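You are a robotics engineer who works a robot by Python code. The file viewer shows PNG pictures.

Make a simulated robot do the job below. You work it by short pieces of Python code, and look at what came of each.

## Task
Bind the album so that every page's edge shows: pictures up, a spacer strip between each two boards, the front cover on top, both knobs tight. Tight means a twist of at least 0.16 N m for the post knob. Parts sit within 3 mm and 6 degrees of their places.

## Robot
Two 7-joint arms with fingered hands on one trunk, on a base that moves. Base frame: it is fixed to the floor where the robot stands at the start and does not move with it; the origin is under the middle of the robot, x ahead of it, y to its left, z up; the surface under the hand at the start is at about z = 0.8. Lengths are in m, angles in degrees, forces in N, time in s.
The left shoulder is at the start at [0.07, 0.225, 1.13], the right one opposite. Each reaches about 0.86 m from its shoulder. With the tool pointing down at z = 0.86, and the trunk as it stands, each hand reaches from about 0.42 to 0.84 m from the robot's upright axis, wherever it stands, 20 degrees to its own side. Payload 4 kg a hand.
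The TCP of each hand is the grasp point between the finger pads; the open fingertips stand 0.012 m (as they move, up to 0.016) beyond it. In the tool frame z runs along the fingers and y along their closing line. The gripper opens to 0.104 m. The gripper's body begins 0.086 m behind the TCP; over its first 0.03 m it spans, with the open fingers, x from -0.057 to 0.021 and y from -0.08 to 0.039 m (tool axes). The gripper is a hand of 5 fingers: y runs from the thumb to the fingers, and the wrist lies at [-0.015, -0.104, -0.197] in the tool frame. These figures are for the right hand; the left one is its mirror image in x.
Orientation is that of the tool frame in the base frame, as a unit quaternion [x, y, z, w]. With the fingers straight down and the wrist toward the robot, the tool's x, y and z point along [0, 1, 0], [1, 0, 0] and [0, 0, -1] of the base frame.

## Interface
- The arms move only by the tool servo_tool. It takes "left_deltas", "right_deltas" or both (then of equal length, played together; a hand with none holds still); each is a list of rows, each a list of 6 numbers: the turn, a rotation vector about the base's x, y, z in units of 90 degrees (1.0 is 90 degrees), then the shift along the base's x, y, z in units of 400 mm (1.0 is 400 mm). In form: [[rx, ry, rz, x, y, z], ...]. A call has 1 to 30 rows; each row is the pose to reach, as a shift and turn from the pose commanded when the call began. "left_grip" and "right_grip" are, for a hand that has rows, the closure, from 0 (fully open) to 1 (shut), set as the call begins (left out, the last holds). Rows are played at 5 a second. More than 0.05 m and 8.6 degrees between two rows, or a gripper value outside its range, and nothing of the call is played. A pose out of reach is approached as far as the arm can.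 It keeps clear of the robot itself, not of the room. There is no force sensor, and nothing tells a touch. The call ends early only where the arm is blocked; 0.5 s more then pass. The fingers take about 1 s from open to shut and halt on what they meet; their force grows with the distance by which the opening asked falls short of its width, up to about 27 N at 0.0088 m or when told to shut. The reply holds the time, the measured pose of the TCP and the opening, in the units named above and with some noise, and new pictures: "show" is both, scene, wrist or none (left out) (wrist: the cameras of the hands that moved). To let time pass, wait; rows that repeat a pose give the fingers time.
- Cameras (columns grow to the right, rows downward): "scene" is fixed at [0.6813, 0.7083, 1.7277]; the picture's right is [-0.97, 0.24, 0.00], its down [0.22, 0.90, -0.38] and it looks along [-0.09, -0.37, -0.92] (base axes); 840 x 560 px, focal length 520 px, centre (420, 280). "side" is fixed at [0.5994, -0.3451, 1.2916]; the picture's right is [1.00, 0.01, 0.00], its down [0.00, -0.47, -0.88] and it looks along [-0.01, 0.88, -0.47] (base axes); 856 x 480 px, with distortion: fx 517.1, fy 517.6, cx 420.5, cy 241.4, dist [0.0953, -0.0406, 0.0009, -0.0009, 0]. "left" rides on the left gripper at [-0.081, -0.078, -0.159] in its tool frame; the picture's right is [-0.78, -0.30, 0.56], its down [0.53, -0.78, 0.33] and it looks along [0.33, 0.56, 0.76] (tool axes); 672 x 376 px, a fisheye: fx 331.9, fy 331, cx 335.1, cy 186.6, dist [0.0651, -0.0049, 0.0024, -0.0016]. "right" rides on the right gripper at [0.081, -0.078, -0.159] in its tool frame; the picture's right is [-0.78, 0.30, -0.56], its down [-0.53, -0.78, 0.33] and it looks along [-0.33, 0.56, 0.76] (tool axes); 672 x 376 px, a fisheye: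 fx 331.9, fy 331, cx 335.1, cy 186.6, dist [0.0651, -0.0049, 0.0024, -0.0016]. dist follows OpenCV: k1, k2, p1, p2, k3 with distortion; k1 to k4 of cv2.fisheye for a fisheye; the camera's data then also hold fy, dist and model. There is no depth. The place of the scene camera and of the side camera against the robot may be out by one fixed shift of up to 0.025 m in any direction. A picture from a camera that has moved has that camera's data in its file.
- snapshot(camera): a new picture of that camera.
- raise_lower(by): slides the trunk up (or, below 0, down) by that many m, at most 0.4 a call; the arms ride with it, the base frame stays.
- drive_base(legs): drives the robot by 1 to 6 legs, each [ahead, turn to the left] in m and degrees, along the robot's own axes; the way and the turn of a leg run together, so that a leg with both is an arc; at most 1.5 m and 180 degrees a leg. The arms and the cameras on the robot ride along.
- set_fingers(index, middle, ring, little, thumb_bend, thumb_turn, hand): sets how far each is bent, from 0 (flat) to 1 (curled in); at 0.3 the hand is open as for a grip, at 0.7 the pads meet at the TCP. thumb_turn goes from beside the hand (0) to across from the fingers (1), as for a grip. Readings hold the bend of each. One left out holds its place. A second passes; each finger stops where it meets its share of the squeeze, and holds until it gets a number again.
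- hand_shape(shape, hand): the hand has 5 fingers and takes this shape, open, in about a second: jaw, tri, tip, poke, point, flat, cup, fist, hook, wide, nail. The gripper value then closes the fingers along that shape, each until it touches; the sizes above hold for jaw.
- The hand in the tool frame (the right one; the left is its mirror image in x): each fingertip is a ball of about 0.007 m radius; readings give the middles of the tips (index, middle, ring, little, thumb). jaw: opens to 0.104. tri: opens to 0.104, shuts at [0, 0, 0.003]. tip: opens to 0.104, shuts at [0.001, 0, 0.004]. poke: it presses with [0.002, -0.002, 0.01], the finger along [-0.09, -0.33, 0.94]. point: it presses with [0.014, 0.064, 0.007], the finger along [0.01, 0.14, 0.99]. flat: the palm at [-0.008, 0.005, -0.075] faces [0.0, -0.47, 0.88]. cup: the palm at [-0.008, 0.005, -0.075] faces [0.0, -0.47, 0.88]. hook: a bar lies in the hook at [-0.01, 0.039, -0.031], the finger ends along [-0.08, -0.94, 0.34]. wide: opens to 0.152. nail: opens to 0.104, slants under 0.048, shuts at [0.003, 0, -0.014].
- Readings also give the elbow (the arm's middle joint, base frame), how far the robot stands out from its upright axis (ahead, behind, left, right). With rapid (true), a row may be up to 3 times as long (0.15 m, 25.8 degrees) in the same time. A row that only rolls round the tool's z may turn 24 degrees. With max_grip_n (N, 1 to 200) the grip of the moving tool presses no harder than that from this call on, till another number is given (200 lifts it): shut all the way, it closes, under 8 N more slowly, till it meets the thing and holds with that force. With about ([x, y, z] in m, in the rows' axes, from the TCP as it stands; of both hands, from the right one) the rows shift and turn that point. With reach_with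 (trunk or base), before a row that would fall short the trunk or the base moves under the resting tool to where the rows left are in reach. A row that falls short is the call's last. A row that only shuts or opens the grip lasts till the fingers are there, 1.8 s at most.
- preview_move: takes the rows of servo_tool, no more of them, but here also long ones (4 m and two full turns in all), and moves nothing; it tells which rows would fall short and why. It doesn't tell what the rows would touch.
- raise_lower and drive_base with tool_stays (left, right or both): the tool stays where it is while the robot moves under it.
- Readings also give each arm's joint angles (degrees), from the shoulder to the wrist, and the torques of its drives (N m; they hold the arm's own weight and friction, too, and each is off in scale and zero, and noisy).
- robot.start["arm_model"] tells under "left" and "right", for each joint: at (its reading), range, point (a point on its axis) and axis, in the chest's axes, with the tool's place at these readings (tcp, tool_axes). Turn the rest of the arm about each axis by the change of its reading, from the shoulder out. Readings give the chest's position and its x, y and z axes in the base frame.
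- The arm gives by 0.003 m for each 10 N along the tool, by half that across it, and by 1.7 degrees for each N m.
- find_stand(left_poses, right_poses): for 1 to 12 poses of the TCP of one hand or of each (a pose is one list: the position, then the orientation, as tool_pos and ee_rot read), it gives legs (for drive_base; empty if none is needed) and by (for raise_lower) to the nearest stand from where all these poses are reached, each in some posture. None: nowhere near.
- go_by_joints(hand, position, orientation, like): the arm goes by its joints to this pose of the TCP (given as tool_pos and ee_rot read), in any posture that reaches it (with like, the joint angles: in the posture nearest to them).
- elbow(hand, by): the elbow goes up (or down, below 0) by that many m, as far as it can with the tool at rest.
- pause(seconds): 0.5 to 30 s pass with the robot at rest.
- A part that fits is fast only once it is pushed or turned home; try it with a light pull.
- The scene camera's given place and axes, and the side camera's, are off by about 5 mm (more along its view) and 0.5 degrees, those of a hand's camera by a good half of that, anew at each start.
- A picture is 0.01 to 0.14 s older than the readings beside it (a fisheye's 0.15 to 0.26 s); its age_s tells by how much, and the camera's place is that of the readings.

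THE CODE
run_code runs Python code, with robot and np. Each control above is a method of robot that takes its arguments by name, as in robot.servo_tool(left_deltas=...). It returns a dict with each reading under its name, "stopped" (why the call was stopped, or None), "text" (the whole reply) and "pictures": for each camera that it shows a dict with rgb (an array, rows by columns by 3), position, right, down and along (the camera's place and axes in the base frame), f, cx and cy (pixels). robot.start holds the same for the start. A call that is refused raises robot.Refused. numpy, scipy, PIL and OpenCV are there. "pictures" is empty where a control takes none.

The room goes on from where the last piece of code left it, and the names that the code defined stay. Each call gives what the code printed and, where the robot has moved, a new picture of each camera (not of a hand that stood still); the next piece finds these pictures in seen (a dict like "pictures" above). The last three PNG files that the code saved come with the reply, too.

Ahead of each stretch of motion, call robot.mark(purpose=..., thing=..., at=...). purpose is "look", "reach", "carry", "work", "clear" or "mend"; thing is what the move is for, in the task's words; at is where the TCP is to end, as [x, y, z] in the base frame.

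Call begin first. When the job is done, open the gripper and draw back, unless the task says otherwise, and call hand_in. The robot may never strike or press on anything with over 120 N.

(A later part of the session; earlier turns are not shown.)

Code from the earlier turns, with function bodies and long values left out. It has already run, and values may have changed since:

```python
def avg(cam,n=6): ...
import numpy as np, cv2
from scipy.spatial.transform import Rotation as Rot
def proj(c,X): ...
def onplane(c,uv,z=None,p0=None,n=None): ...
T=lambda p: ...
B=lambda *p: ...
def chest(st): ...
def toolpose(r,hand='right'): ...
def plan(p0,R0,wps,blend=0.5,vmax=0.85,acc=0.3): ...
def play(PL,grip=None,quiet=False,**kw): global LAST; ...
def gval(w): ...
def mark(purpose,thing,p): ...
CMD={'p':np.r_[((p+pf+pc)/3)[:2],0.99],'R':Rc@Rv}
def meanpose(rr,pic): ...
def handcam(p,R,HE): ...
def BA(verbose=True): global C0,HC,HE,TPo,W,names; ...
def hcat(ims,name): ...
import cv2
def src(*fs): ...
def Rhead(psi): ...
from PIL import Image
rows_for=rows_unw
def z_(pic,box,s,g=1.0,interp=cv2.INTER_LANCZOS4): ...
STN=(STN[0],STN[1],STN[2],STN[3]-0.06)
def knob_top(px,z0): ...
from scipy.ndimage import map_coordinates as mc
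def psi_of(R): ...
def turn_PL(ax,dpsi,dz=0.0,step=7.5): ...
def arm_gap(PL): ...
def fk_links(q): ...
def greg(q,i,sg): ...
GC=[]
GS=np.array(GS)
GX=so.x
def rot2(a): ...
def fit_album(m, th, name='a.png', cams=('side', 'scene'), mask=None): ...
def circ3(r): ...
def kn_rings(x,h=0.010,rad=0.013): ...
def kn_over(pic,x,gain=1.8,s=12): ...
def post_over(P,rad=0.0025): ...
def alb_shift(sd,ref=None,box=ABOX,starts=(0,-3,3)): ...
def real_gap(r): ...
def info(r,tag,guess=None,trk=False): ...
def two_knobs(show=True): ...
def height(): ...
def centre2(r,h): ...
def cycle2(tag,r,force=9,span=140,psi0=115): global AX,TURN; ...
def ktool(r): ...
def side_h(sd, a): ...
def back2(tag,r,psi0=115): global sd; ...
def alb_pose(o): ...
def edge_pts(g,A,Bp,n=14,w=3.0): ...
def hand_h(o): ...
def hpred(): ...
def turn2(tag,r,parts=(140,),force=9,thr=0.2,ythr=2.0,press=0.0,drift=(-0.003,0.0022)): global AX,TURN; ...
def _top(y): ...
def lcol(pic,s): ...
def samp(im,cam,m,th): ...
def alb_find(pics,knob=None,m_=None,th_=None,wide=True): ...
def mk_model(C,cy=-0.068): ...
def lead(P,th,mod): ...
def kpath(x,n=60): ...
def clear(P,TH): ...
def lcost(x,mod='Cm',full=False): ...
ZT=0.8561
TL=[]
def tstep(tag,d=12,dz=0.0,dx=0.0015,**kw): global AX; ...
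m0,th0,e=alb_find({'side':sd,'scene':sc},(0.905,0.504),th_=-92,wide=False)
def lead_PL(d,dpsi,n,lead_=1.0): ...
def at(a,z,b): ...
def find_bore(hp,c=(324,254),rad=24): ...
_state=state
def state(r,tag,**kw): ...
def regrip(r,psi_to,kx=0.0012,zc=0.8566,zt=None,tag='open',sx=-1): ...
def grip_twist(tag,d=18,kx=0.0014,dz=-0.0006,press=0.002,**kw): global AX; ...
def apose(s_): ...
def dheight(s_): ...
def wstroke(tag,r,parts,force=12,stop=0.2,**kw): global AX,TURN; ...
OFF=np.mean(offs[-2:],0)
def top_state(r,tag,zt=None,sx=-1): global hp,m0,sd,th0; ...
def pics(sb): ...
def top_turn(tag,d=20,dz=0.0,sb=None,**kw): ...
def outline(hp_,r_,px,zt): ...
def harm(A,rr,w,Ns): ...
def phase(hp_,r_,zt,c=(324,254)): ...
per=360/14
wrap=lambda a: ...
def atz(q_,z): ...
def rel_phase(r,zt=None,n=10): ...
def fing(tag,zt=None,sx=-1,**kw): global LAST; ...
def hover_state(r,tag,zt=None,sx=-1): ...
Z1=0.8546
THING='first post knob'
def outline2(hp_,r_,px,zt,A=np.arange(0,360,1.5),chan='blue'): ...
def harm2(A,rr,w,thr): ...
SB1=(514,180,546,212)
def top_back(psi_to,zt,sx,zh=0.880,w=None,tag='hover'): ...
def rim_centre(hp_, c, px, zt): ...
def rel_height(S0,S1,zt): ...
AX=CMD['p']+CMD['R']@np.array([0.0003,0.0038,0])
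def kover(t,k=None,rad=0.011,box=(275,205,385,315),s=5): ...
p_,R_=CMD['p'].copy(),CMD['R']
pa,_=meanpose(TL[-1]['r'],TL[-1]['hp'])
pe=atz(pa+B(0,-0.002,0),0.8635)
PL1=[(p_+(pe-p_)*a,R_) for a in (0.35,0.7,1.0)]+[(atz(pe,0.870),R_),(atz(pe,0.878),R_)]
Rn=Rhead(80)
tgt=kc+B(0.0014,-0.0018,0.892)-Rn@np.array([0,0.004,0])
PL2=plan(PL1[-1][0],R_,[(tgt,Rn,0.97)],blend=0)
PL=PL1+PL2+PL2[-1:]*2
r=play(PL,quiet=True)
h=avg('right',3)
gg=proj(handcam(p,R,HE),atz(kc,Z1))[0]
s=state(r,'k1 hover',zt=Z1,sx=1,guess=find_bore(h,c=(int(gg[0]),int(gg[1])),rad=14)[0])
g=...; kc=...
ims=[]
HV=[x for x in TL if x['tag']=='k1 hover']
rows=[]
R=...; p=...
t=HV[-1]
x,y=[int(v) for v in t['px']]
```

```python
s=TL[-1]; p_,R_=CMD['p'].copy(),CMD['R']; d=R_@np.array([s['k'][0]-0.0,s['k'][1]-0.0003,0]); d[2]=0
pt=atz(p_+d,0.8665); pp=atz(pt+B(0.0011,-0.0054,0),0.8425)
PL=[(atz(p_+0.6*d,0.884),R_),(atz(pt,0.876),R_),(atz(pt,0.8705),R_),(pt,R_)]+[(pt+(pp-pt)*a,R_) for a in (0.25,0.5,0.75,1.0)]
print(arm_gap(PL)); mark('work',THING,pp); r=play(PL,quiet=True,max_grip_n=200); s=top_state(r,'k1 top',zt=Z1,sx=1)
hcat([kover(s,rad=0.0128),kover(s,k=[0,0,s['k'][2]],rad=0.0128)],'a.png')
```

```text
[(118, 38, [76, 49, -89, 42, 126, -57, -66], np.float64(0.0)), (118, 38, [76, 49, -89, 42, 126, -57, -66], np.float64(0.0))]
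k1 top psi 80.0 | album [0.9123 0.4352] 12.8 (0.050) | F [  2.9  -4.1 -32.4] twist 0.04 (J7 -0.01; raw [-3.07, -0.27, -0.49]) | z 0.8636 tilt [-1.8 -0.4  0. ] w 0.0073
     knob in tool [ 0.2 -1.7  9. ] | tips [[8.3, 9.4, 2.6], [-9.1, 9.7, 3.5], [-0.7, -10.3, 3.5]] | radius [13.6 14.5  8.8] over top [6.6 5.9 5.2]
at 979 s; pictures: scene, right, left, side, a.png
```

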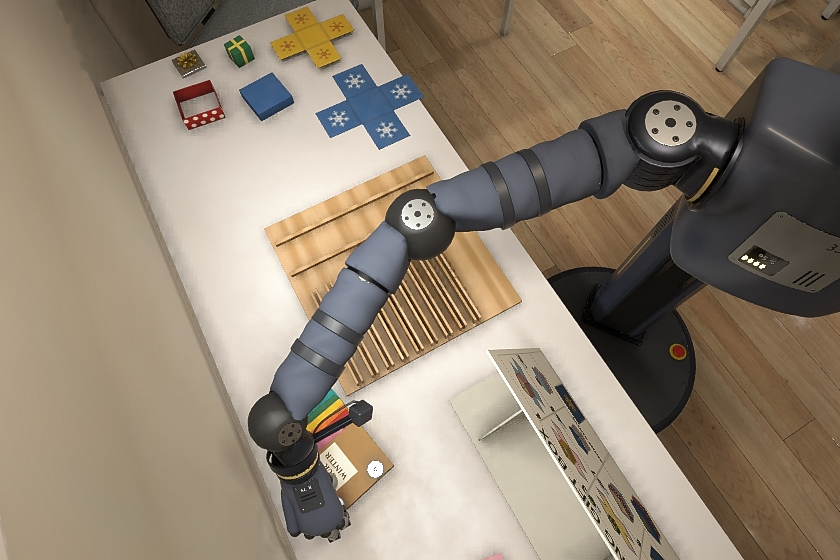

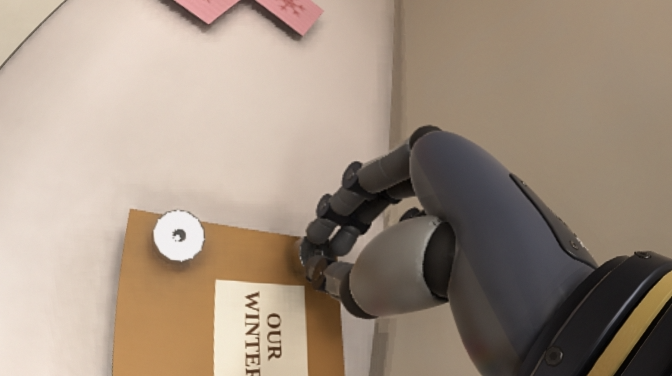

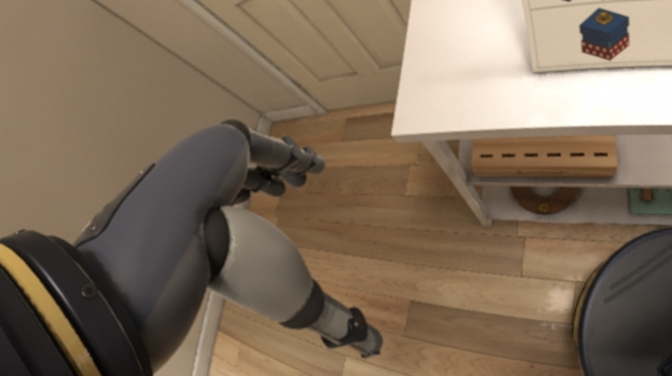

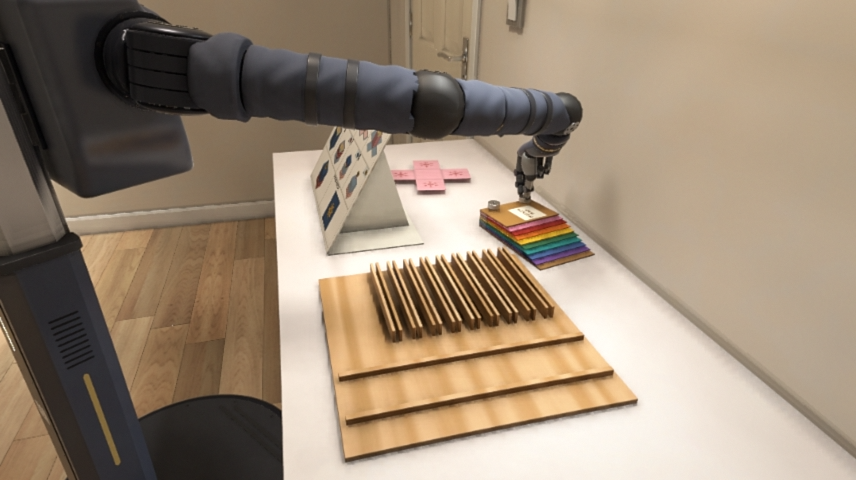

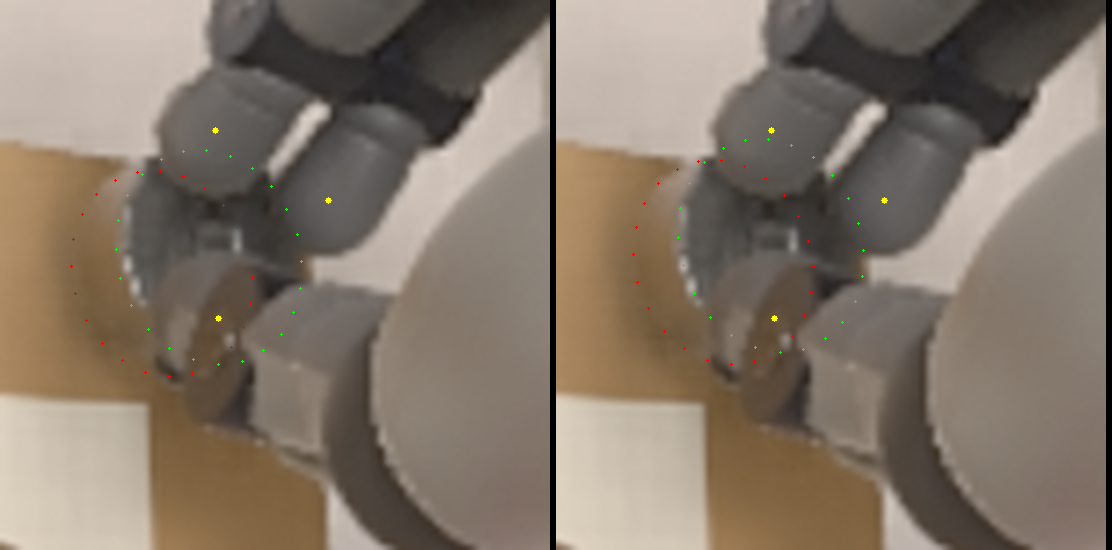

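```python
def tw(dpsi,sh=(0,0),dz=0.0,sx=1,zt=None):
    global AX
    AX=CMD['p']+CMD['R']@np.array([0.0003,0.0038,0]); PL=turn_PL(AX,dpsi,dz=dz,step=8.5); n=len(PL)
    PL=[(p+B(sh[0],sh[1],0)*(i+1)/n,R) for i,(p,R) in enumerate(PL)]; g=arm_gap(PL); assert min(x[0] for x in g)>14 and min(x[1] for x in g)>8,g
    mark('work',THING,PL[-1][0]); r=play(PL,quiet=True); s=top_state(r,'k1 top' if sx>0 else 'k2 top',zt=Z1 if sx>0 else ZT,sx=sx)
    hcat([kover(TL[-2],rad=0.0128),kover(s,rad=0.0128)],'a.png'); return s
s=tw(-25,sh=(-0.0005,0.001),dz=-0.001)
```

```text
k1 top psi 55.1 | album [0.9128 0.4353] 12.7 (0.050) | F [  6.5  -2.3 -33.4] twist 0.22 (J7 0.27; raw [-1.57, -1.18, -0.33]) | z 0.8638 tilt [-1.9 -0.2 -0.1] w 0.0076
     knob in tool [-4.1 -3.4  9.1] | tips [[8.3, 6.2, 3.0], [-7.4, 12.2, 3.0], [-1.3, -12.3, 3.2]] | radius [15.5 15.7  9.6] over top [6.4 6.6 5.6]
at 981 s; pictures: scene, right, side, a.png
```

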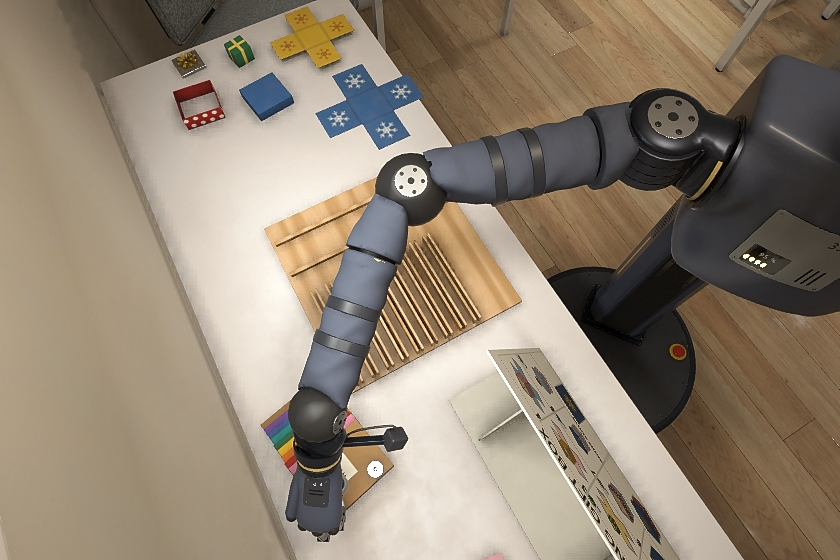

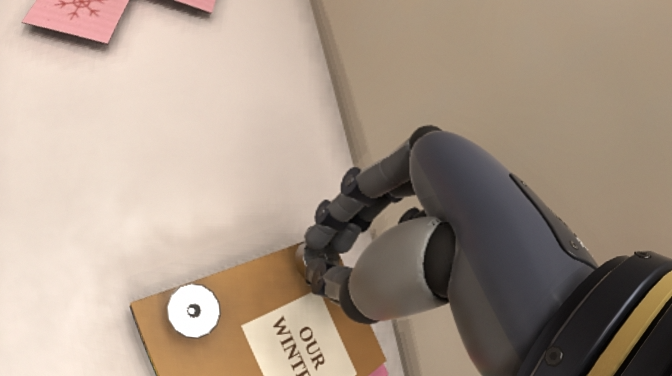

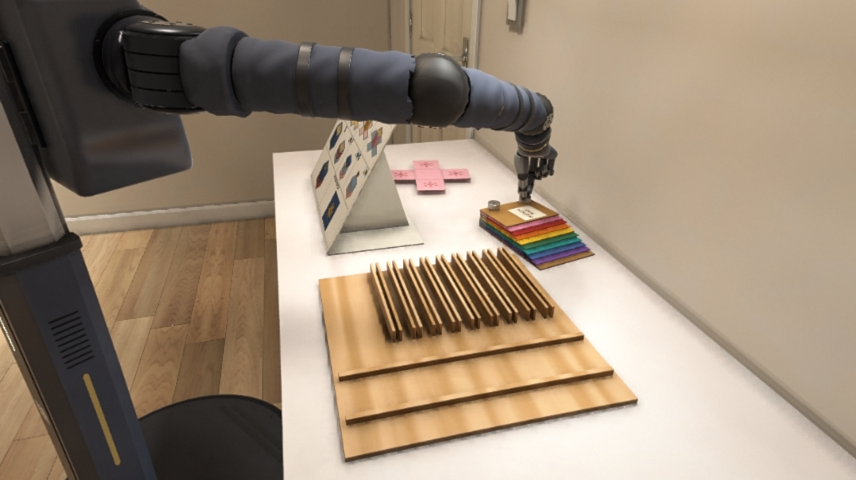

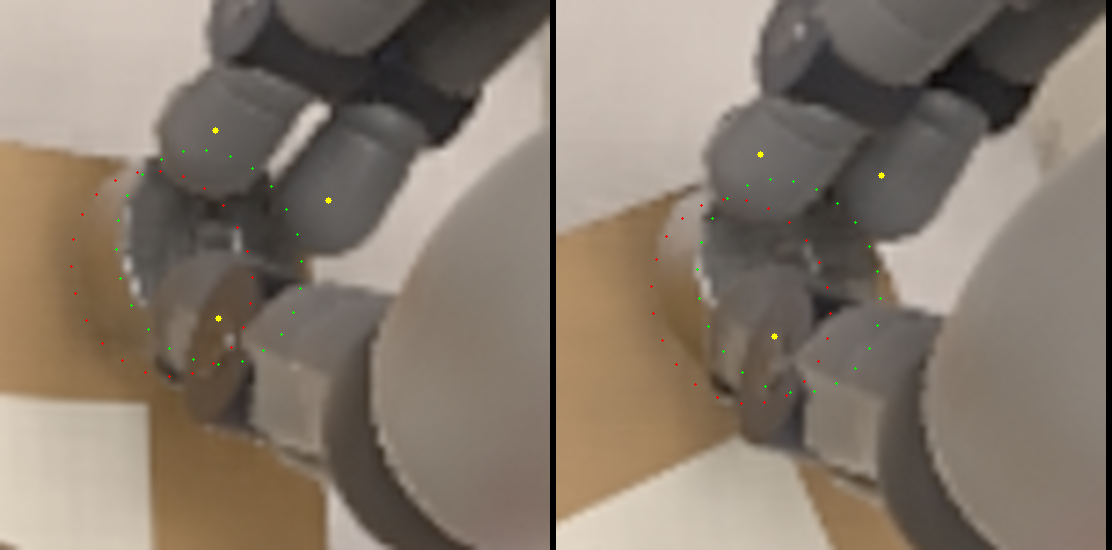

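```python
AX=CMD['p']+CMD['R']@np.array([0.0003,0.0038,0]); PL0=turn_PL(AX,-17,dz=-0.002,step=6); Rt=Rot.from_rotvec([np.radians(-2.5),0,0]).as_matrix()
PL=[(CMD['p'].copy(),CMD['R']@Rt)]+[(p,R@Rt) for p,R in PL0]; g=arm_gap(PL); print(g)
mark('work',THING,PL[-1][0]); r=play(PL,quiet=True); s=top_state(r,'k1 top',zt=Z1,sx=1); hcat([kover(TL[-2],rad=0.0128),kover(s,rad=0.0128)],'a.png')
```

```text
[(109, 30, [93, 57, -117, 72, 86, -29, 20], np.float64(0.0)), (109, 30, [93, 57, -116, 72, 86, -29, 20], np.float64(0.0004))]
k1 top psi 38.3 | album [0.9127 0.4353] 12.7 (0.050) | F [  4.8   0.5 -36.5] twist 0.34 (J7 0.34; raw [-0.05, -2.19, -0.15]) | z 0.8648 tilt [-2.2  0.1 -0.3] w 0.0068
     knob in tool [-4.3 -4.5  9.9] | tips [[8.7, 11.3, 4.4], [-7.6, 10.2, 4.1], [-4.1, -13.0, 3.0]] | radius [20.1 14.6  9. ] over top [6.8 7.  6.2]
at 982 s; pictures: scene, right, side, a.png
```

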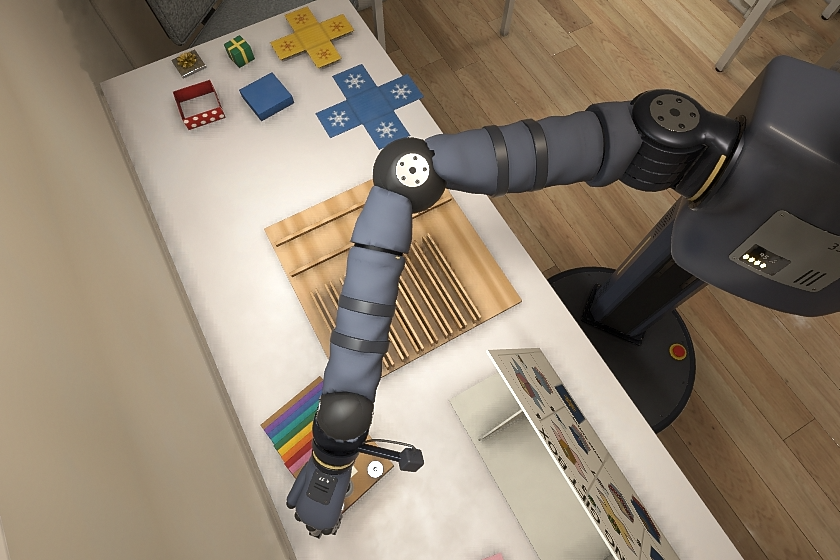

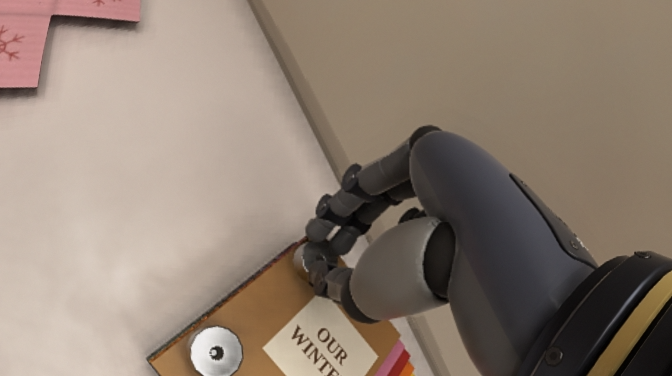

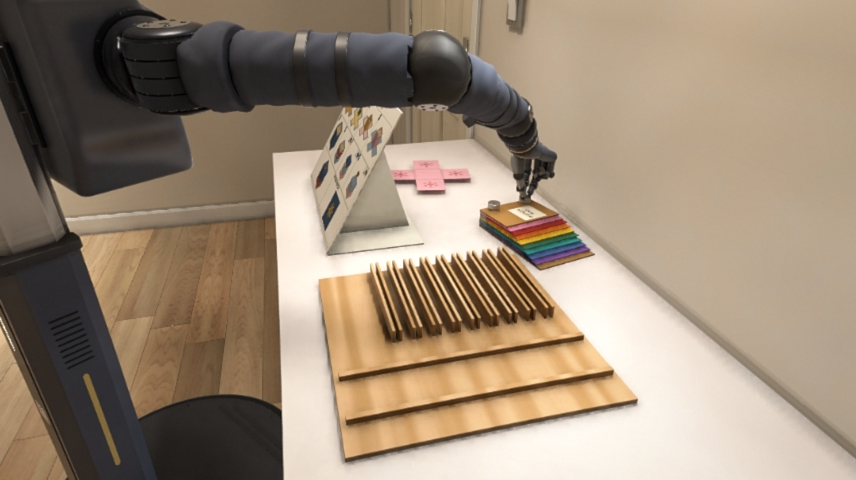

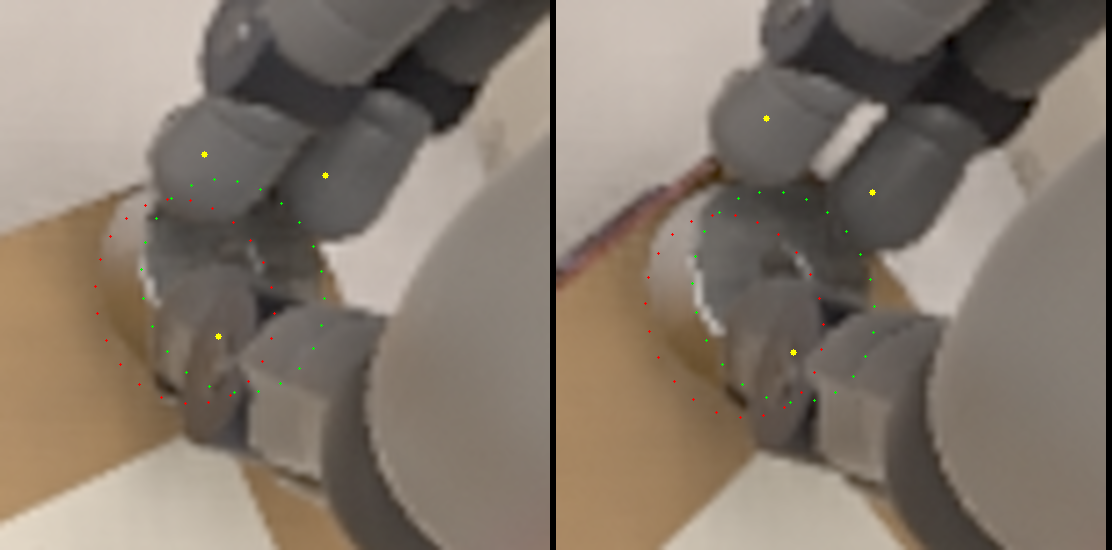

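```python
src(fk_links); src(greg); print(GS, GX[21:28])
def tipfit(t,kc_tool=None,st=(6,6,12)):
    r=t['r']; q=np.array(r['right_joint angles']); s=GX[21:28]
    e=(np.array(r['right_joint torques'])-np.array([greg(q,i,np.zeros(7))@GC[i] for i in range(7)]))/s; sd_=GS/s
    x,pts,axs,Rs=fk_links(q); Rc=chest(STN)[1]; p,R=toolpose(r); Rt=Rc.T@R
    k=t['k'] if kc_tool is None else kc_tool; cols=[]; tq=[]
    for tip in t['tips']:
        c=x+Rt@(np.array(tip)+[0,0,0.0065]); cols.append(np.cross(axs,c-pts)@Rt); rr=np.array(tip)-k; tq+= [-rr[1],rr[0],0]
    J=np.concatenate(cols,1); Jn=J/sd_[:,None]; mu=np.tile([0,0,11.],3); sp=np.tile(st,3); tq=np.array(tq)
    C=np.linalg.inv(Jn.T@Jn+np.diag(1/sp**2.)); w=mu+C@Jn.T@(e/sd_-Jn@mu)
    return round(float(tq@w),2),round(float(np.sqrt(tq@C@tq)),2),np.round(w.reshape(3,3),0).astype(int).tolist(),np.round(Rt.T@axs[6],2)
for t in TL[-14:]:
    if 'top' in t['tag']: print(t['tag'],round(t['psi']),round(t['Mz'],2),tipfit(t))
```

```text
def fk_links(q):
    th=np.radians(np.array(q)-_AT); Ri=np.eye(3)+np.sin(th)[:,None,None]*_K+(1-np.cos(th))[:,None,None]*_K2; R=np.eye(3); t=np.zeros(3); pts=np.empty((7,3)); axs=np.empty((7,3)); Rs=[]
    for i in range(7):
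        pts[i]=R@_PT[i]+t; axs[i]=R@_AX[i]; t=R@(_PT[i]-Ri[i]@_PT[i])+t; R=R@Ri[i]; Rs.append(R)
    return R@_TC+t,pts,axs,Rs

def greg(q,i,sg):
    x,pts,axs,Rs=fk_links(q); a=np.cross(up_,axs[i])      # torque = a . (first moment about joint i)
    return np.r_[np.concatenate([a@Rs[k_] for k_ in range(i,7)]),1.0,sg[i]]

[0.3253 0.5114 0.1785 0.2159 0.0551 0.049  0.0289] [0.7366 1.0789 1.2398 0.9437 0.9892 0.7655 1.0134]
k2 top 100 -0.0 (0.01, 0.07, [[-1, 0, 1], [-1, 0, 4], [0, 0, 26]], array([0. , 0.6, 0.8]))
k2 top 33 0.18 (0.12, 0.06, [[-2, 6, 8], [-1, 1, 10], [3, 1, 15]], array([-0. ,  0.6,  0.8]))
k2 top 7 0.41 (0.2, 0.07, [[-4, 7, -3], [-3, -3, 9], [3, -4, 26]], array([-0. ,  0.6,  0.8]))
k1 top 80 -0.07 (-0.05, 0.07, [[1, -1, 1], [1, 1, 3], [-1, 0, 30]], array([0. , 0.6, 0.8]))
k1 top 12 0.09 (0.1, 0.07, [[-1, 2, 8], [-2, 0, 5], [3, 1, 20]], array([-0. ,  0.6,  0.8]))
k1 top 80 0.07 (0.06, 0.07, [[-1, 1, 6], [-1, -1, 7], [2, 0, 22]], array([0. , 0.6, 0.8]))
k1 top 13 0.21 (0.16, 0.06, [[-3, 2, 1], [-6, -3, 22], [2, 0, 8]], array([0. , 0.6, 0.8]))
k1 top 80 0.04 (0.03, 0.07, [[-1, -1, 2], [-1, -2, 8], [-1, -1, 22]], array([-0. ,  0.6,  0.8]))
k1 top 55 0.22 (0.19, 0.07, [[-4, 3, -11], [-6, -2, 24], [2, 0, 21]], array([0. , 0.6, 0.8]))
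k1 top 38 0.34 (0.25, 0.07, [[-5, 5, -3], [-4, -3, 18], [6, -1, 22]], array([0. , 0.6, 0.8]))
at 982 s; pictures: none, as the robot has not moved
```

```python
s=tw(-17,dz=-0.0005); print(tipfit(s))
from scipy.optimize import lsq_linear
def tipfit2(t,kc_tool=None,N0=(11,11,11),sN=(12,12,12),st=6,r=None):
    r=t['r'] if r is None else r; q=np.array(r['right_joint angles']); s=GX[21:28]
    e=(np.array(r['right_joint torques'])-np.array([greg(q,i,np.zeros(7))@GC[i] for i in range(7)]))/s; sd_=GS/s
    x,pts,axs,Rs=fk_links(q); Rc=chest(STN)[1]; p,R=toolpose(r); Rt=Rc.T@R
    k=t['k'] if kc_tool is None else kc_tool; cols=[]; tq=[]
    for tip in t['tips']:
        c=x+Rt@(np.array(tip)+[0,0,0.0065]); cols.append(np.cross(axs,c-pts)@Rt); rr=np.array(tip)-k; tq+= [-rr[1],rr[0],0]
    Jn=np.concatenate(cols,1)/sd_[:,None]; tq=np.array(tq); mu=np.c_[np.zeros((3,2)),N0].ravel(); sp=np.c_[np.full((3,2),st),sN].ravel()
    C=np.linalg.inv(Jn.T@Jn+np.diag(1/sp**2.)); w=mu+C@Jn.T@(e/sd_-Jn@mu); W=np.random.default_rng(0).multivariate_normal(w,C,600000).reshape(-1,3,3)
    ok=(np.hypot(W[...,0],W[...,1])<1.4*W[...,2]).all(1); tt=W[ok].reshape(-1,9)@tq
    return int(ok.sum()),round(float(tt.mean()),2),round(float(tt.std()),2),np.round(W[ok].mean(0)).astype(int).tolist()
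for t in TL[-15:]:
    if 'top' in t['tag']: print(t['tag'],round(t['psi']),round(t['Mz'],2),tipfit2(t))
```

```text
k1 top psi 21.4 | album [0.9127 0.4354] 12.6 (0.050) | F [  0.6   0.4 -38.7] twist 0.37 (J7 0.37; raw [1.6, -1.82, -0.09]) | z 0.8645 tilt [-2.   0.4 -0.4] w 0.0049
     knob in tool [-4.8 -2.9  9.7] | tips [[8.7, 11.3, 4.4], [-7.7, 11.5, 3.8], [-3.7, -11.9, 3.1]] | radius [19.3 14.2  9.5] over top [6.5 7.  5.9]
(0.26, 0.06, [[-4, 4, 0], [-4, -4, 18], [8, -2, 21]], array([-0. ,  0.6,  0.8]))
k2 top 100 -0.0 (50319, 0.02, 0.04, [[-1, 0, 6], [-1, 0, 7], [0, 0, 18]])
k2 top 33 0.18 (220058, 0.12, 0.05, [[-2, 6, 10], [-1, 1, 11], [3, 1, 12]])
k2 top 7 0.41 (5206, 0.31, 0.04, [[-5, 9, 10], [-6, -2, 9], [7, -6, 14]])
k1 top 80 -0.07 (41816, -0.04, 0.04, [[1, 0, 6], [1, 1, 7], [-1, 0, 20]])
k1 top 12 0.09 (198917, 0.08, 0.05, [[-1, 2, 10], [-1, 0, 8], [3, 1, 15]])
k1 top 80 0.07 (172872, 0.06, 0.04, [[-1, 1, 9], [-1, -1, 9], [2, 0, 17]])
k1 top 13 0.21 (70215, 0.21, 0.04, [[-2, 2, 7], [-8, -4, 17], [3, 0, 7]])
k1 top 80 0.04 (104786, 0.05, 0.04, [[-2, 0, 7], [-2, -2, 9], [0, -2, 16]])
k1 top 55 0.22 (4108, 0.3, 0.04, [[-3, 3, 6], [-10, -3, 15], [7, 1, 12]])
k1 top 38 0.34 (25212, 0.33, 0.05, [[-4, 5, 8], [-7, -3, 14], [9, 0, 16]])
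k1 top 21 0.37 (78963, 0.31, 0.05, [[-4, 5, 8], [-6, -4, 15], [10, -2, 15]])
at 983 s; pictures: scene, right, side, a.png
```

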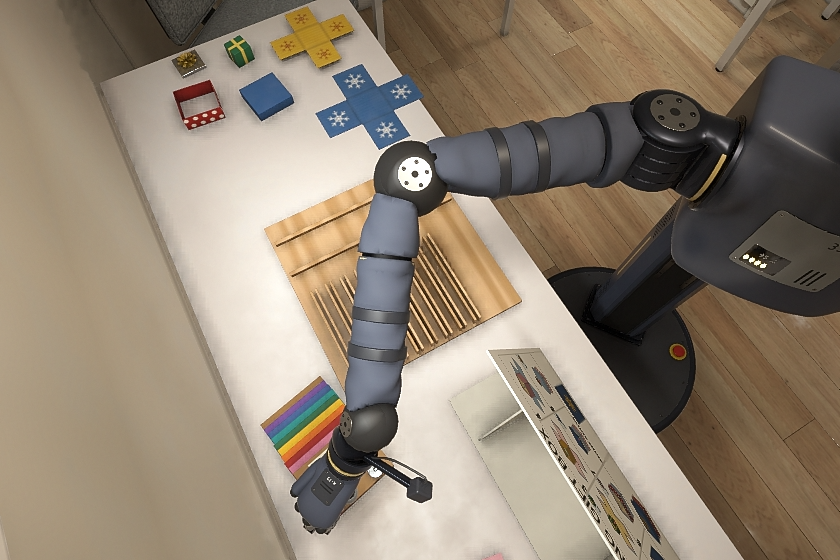

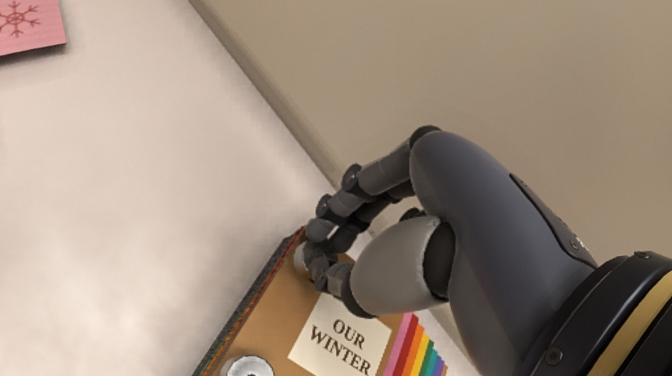

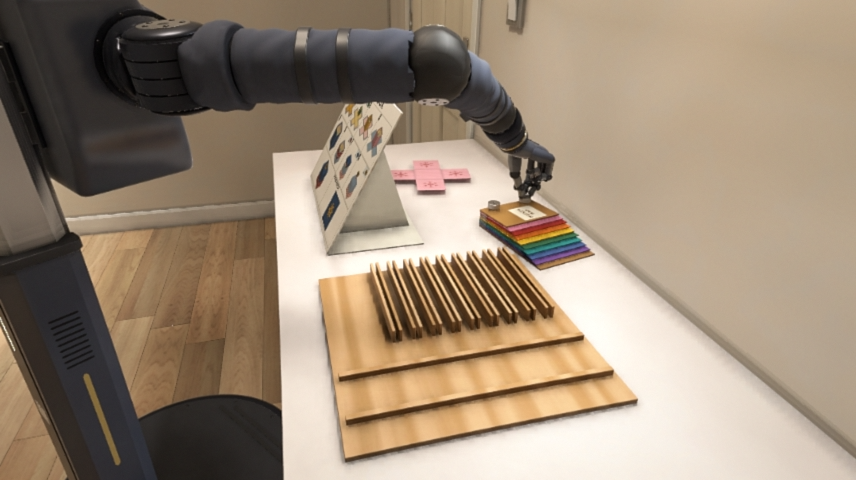

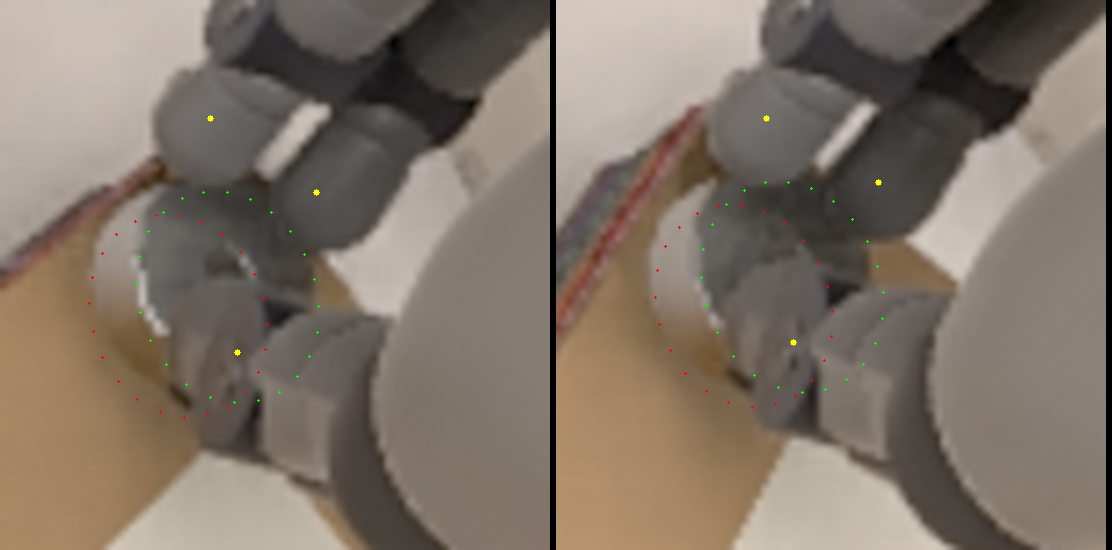

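```python
p_,R_=CMD['p'].copy(),CMD['R']; d=R_@np.array([0,-0.0012,0]); d[2]=-0.0065; d=d+B(0,-0.0005,0)
PL=[(p_+d*a,R_) for a in (0.5,1.0)]; mark('work',THING,PL[-1][0]); r=play(PL,quiet=True); s=top_state(r,'k1 top',zt=Z1,sx=1); print(tipfit(s),tipfit2(s))
if s['F'][2]>-58:
    AX=CMD['p']+CMD['R']@np.array([-0.003,0.004,0]); PL=turn_PL(AX,-20,step=7); g=arm_gap(PL); print(g); assert min(x[0] for x in g)>14 and min(x[1] for x in g)>6
    mark('work',THING,PL[-1][0]); r=play(PL,quiet=True); s=top_state(r,'k1 top',zt=Z1,sx=1); print(tipfit(s),tipfit2(s)); hcat([kover(TL[-2],rad=0.0128),kover(s,rad=0.0128)],'a.png')
```

```text
k1 top psi 21.4 | album [0.9127 0.4354] 12.5 (0.050) | F [ -1.9   3.3 -48.2] twist 0.38 (J7 0.39; raw [2.37, -1.81, -0.05]) | z 0.8640 tilt [-2.2  0.2 -0.4] w 0.0067
     knob in tool [-4.  -2.1  9.2] | tips [[8.7, 11.3, 4.4], [-8.4, 10.9, 4.3], [-1.7, -11.3, 3.2]] | radius [18.1 13.3 10. ] over top [5.9 6.  5.2]
(0.24, 0.06, [[-3, 4, -3], [-3, -6, 16], [9, -3, 35]], array([0. , 0.6, 0.8])) (61468, 0.28, 0.05, [[-3, 4, 8], [-5, -6, 15], [12, -2, 25]])
[(63, 25, [96, 50, -121, 76, 57, -50, 81], np.float64(0.0)), (63, 25, [96, 50, -121, 76, 57, -50, 81], np.float64(0.0001))]
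k1 top psi 1.6 | album [0.9129 0.4355] 12.3 (0.050) | F [ -1.9   5.1 -49.3] twist 0.45 (J7 0.42; raw [3.88, -0.27, -0.01]) | z 0.8645 tilt [-2.1  0.6 -0.6] w 0.0057
     knob in tool [-3.8 -0.9  9.8] | tips [[8.7, 11.3, 4.4], [-9.7, 9.8, 4.7], [-0.2, -10.4, 2.6]] | radius [17.1 11.9 10.6] over top [6.5 5.9 6.4]
(0.29, 0.06, [[-4, 5, -9], [-3, -9, 12], [11, -3, 45]], array([-0. ,  0.6,  0.8])) (5839, 0.33, 0.04, [[-4, 4, 7], [-5, -7, 12], [14, -2, 30]])
at 985 s; pictures: scene, right, side, a.png
```

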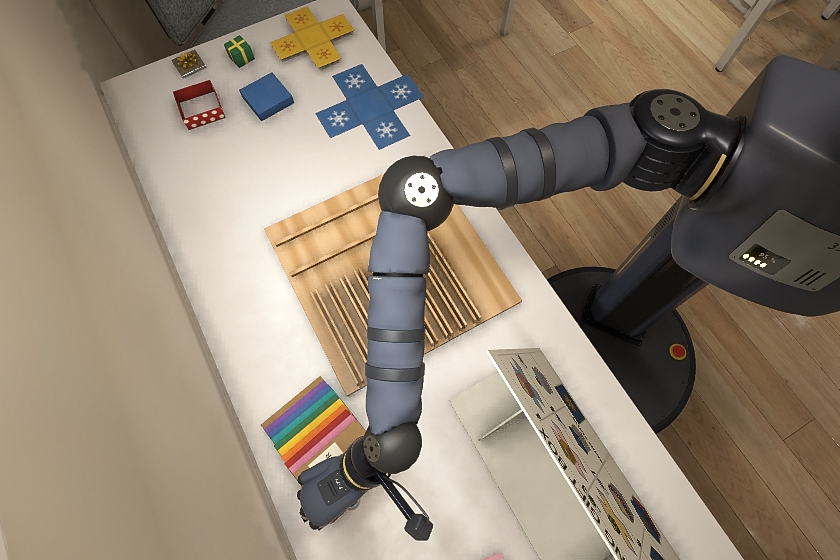

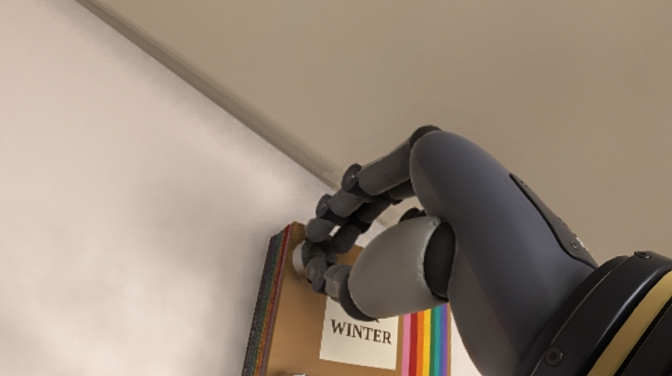

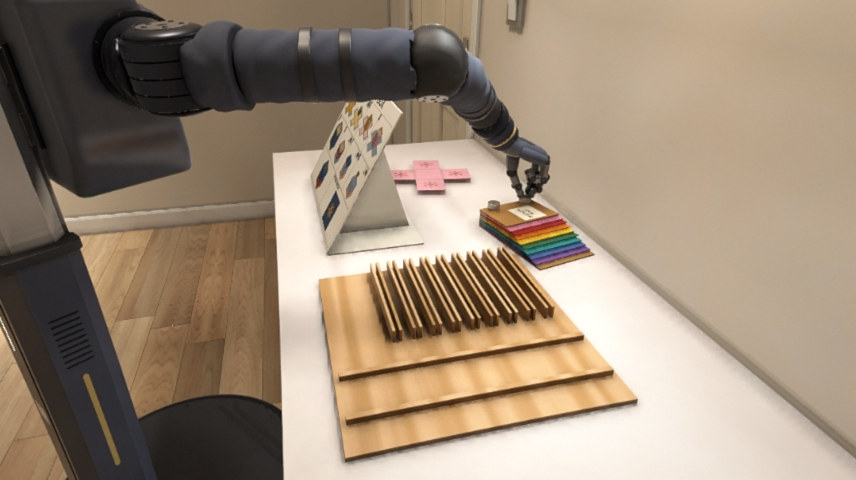

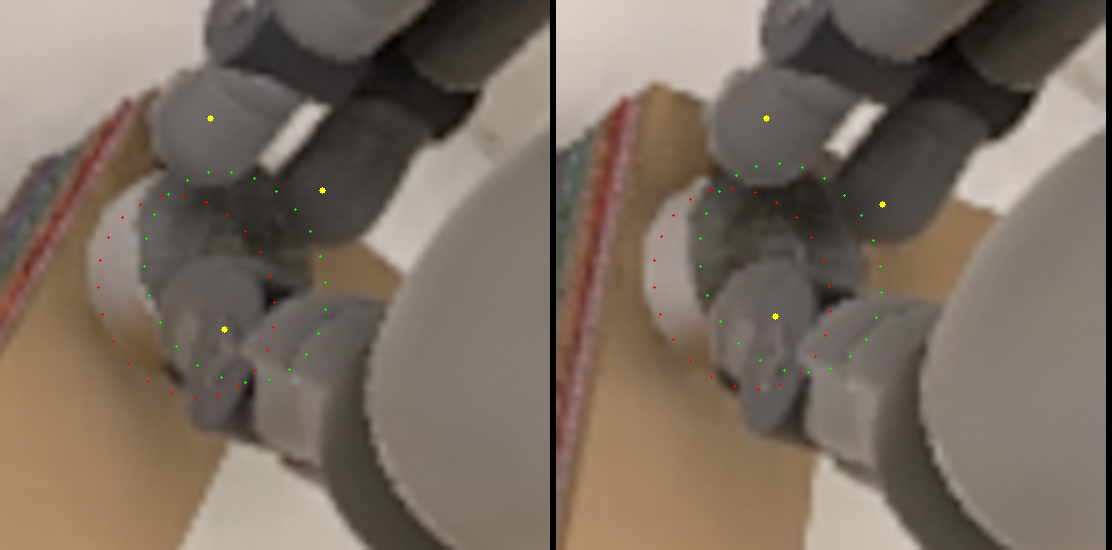

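```python
src(gval); src(fit_album); src(alb_find); src(plan); src(Rhead)
MS=np.array([0.9105,0.5162]); THS=-3.4
p_,R_=CMD['p'].copy(),CMD['R']; pa,_=meanpose(TL[-1]['r'],TL[-1]['hp']); print(np.round(T(p_),4),np.round(T(pa),4))
pe=atz(pa+B(0.0012,-0.0015,0),0.8665)
PL1=[(p_+(pe-p_)*a,R_) for a in (0.25,0.5,0.75,1.0)]+[(atz(pe,0.873),R_)]
Rg=Rhead(th0); tg=B(*(m0+OFF+[0.0014,-0.0018]),0.890)
PL2=plan(PL1[-1][0],R_,[(atz(pe,0.882),R_,0.9),(tg,Rg,0.9)],blend=0)
PL3=plan(tg,Rg,[(atz(tg,0.853),Rg,0.5),(B(*(MS+OFF+[0.0014,-0.0018]),0.853),Rhead(THS),0.3),(B(*(MS+OFF),0.92),Rhead(THS),0.9)],blend=0)
print(len(PL1),len(PL2),len(PL3),arm_gap(PL1+PL2),arm_gap(PL1+PL2+PL3))
print(robot.preview_move(right_deltas=[[float(x) for x in row] for row in rows_for(CMD['p'],CMD['R'],(PL1+PL2+PL3)[::2])])['text'])
```

```text
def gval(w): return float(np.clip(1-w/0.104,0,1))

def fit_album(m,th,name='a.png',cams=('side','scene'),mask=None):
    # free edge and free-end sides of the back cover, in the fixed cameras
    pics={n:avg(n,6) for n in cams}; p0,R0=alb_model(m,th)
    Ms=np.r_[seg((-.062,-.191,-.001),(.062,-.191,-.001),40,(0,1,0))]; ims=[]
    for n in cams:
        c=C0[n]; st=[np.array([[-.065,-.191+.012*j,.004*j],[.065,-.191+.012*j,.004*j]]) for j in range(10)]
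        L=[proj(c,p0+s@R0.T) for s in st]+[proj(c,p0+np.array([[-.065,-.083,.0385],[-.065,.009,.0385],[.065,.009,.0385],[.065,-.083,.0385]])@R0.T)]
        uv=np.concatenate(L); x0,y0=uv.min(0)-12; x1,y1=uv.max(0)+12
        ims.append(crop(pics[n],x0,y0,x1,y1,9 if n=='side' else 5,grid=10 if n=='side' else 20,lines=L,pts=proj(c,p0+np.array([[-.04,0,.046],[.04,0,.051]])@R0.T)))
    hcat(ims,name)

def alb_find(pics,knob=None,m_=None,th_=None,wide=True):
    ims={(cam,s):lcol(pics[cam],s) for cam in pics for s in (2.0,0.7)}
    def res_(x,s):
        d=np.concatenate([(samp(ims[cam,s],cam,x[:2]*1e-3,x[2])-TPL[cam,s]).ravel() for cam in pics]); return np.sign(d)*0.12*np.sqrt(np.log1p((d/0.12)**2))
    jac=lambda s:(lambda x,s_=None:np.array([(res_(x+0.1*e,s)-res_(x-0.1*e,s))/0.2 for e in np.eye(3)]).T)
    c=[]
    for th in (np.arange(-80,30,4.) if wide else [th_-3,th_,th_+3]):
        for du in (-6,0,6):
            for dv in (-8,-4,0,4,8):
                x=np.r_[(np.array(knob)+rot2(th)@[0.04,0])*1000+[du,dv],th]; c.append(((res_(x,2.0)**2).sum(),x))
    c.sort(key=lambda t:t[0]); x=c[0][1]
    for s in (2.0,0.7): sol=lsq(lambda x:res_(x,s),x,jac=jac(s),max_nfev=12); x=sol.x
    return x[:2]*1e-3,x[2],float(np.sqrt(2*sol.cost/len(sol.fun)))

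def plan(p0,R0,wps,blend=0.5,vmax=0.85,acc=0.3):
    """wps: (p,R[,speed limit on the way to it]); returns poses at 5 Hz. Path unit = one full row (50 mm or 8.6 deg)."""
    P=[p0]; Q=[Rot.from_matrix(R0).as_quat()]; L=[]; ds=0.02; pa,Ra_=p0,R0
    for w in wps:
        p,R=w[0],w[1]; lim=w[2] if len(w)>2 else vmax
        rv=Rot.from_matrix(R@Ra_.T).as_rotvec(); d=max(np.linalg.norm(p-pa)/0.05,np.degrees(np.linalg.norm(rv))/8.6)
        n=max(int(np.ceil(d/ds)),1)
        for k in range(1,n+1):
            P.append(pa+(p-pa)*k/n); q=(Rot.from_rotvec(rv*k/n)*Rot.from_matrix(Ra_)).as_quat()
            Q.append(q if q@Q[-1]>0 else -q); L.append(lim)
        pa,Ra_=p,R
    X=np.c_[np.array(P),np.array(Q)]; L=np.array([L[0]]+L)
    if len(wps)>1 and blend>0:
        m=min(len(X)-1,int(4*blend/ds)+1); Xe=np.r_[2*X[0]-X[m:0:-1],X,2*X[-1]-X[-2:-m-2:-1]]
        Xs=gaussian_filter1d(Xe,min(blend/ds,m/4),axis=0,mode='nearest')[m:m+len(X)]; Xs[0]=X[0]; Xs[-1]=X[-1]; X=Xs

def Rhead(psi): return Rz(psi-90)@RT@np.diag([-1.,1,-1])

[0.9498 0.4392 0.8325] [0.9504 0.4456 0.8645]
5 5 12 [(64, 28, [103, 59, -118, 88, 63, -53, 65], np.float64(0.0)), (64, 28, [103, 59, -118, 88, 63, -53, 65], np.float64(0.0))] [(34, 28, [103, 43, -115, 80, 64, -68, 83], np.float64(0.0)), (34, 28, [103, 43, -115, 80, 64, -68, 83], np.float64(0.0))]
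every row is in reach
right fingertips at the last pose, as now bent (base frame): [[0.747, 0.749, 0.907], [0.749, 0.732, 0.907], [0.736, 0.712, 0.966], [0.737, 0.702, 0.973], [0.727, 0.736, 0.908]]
at 985 s; pictures: scene, side
```

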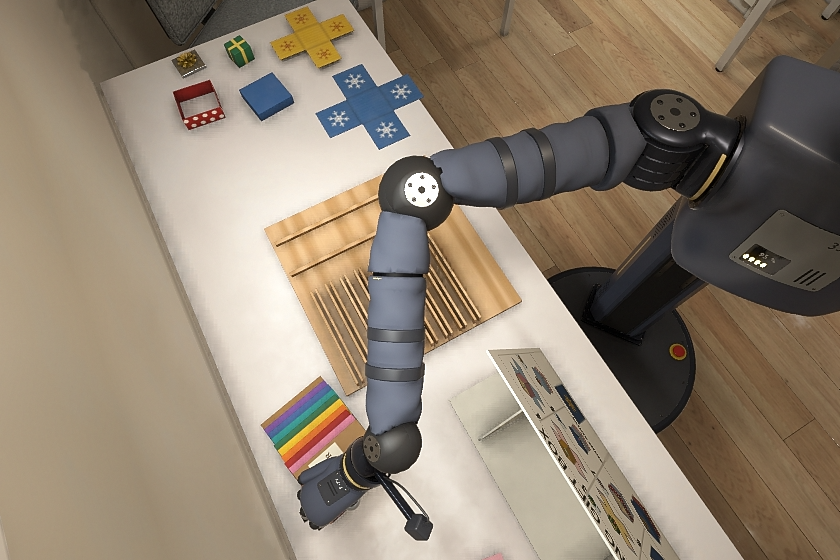

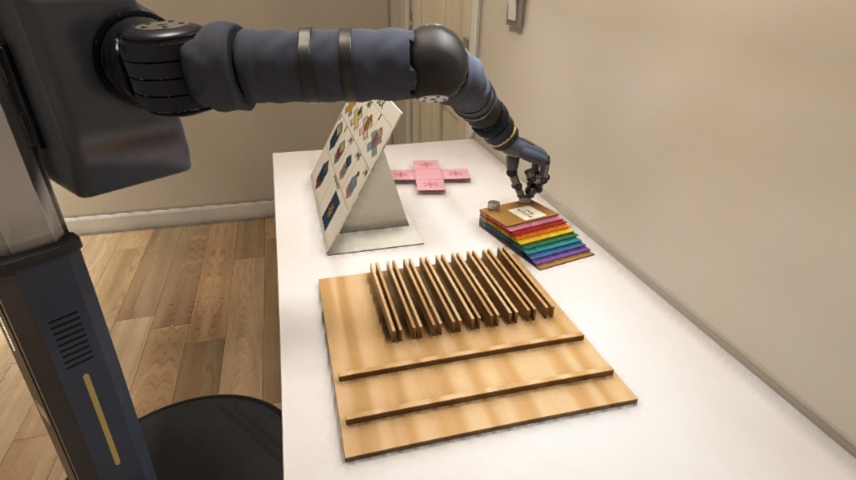

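```python
mark('clear','first post knob',PL1[-1][0]); r=play(PL1+[(atz(pe,0.880),R_)],quiet=True)
THING='album'
PL2=plan(CMD['p'],CMD['R'],[(tg,Rg,0.6)],blend=0); mark('reach',THING,tg); r=play(PL2,grip=0.0,quiet=True)
r=robot.hand_shape(shape='wide',hand='right'); LAST=r
print(r['right_grip_width'],np.round(np.array(r['right_fingertips'])*1000,1).tolist(),r['right_bend'])
hp=avg('right',8); p,R=meanpose(r,hp); print(np.round(T(p),4),psi_of(R))
pc=pics(SB1) if False else None
src(pics); src(_state); src(knob_top)
```

```text
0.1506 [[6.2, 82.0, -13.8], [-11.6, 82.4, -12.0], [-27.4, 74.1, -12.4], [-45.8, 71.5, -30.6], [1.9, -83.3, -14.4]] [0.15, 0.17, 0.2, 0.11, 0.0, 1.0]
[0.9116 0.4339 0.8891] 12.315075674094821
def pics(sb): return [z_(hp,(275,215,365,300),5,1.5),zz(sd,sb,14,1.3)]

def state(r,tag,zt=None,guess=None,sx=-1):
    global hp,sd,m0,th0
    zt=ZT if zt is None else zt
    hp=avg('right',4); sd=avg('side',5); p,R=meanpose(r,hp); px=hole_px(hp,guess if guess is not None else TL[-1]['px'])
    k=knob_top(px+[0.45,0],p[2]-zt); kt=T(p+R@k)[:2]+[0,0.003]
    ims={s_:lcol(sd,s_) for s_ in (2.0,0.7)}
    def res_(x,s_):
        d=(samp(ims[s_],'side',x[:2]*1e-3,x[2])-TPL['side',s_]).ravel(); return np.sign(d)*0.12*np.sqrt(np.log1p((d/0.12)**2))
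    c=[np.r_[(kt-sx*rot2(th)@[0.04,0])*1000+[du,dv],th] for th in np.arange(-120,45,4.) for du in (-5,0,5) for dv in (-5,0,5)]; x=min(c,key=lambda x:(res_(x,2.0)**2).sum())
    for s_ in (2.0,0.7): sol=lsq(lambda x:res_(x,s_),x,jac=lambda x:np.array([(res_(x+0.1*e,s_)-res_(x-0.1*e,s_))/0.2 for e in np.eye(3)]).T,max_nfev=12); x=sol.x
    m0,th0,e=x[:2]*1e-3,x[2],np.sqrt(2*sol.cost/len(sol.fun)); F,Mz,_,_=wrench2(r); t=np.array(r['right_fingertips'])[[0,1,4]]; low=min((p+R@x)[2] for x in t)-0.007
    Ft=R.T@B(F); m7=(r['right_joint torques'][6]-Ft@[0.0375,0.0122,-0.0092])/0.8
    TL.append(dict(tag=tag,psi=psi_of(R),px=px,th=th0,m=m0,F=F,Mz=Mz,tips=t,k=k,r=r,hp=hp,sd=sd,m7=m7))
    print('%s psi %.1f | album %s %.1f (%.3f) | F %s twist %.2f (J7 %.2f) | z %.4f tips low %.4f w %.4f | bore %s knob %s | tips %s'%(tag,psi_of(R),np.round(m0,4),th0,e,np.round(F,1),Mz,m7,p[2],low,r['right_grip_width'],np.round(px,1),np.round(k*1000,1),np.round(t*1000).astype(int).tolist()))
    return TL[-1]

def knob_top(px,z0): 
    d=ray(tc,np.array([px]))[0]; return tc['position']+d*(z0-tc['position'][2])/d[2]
at 989 s; pictures: scene, right, left, side
```

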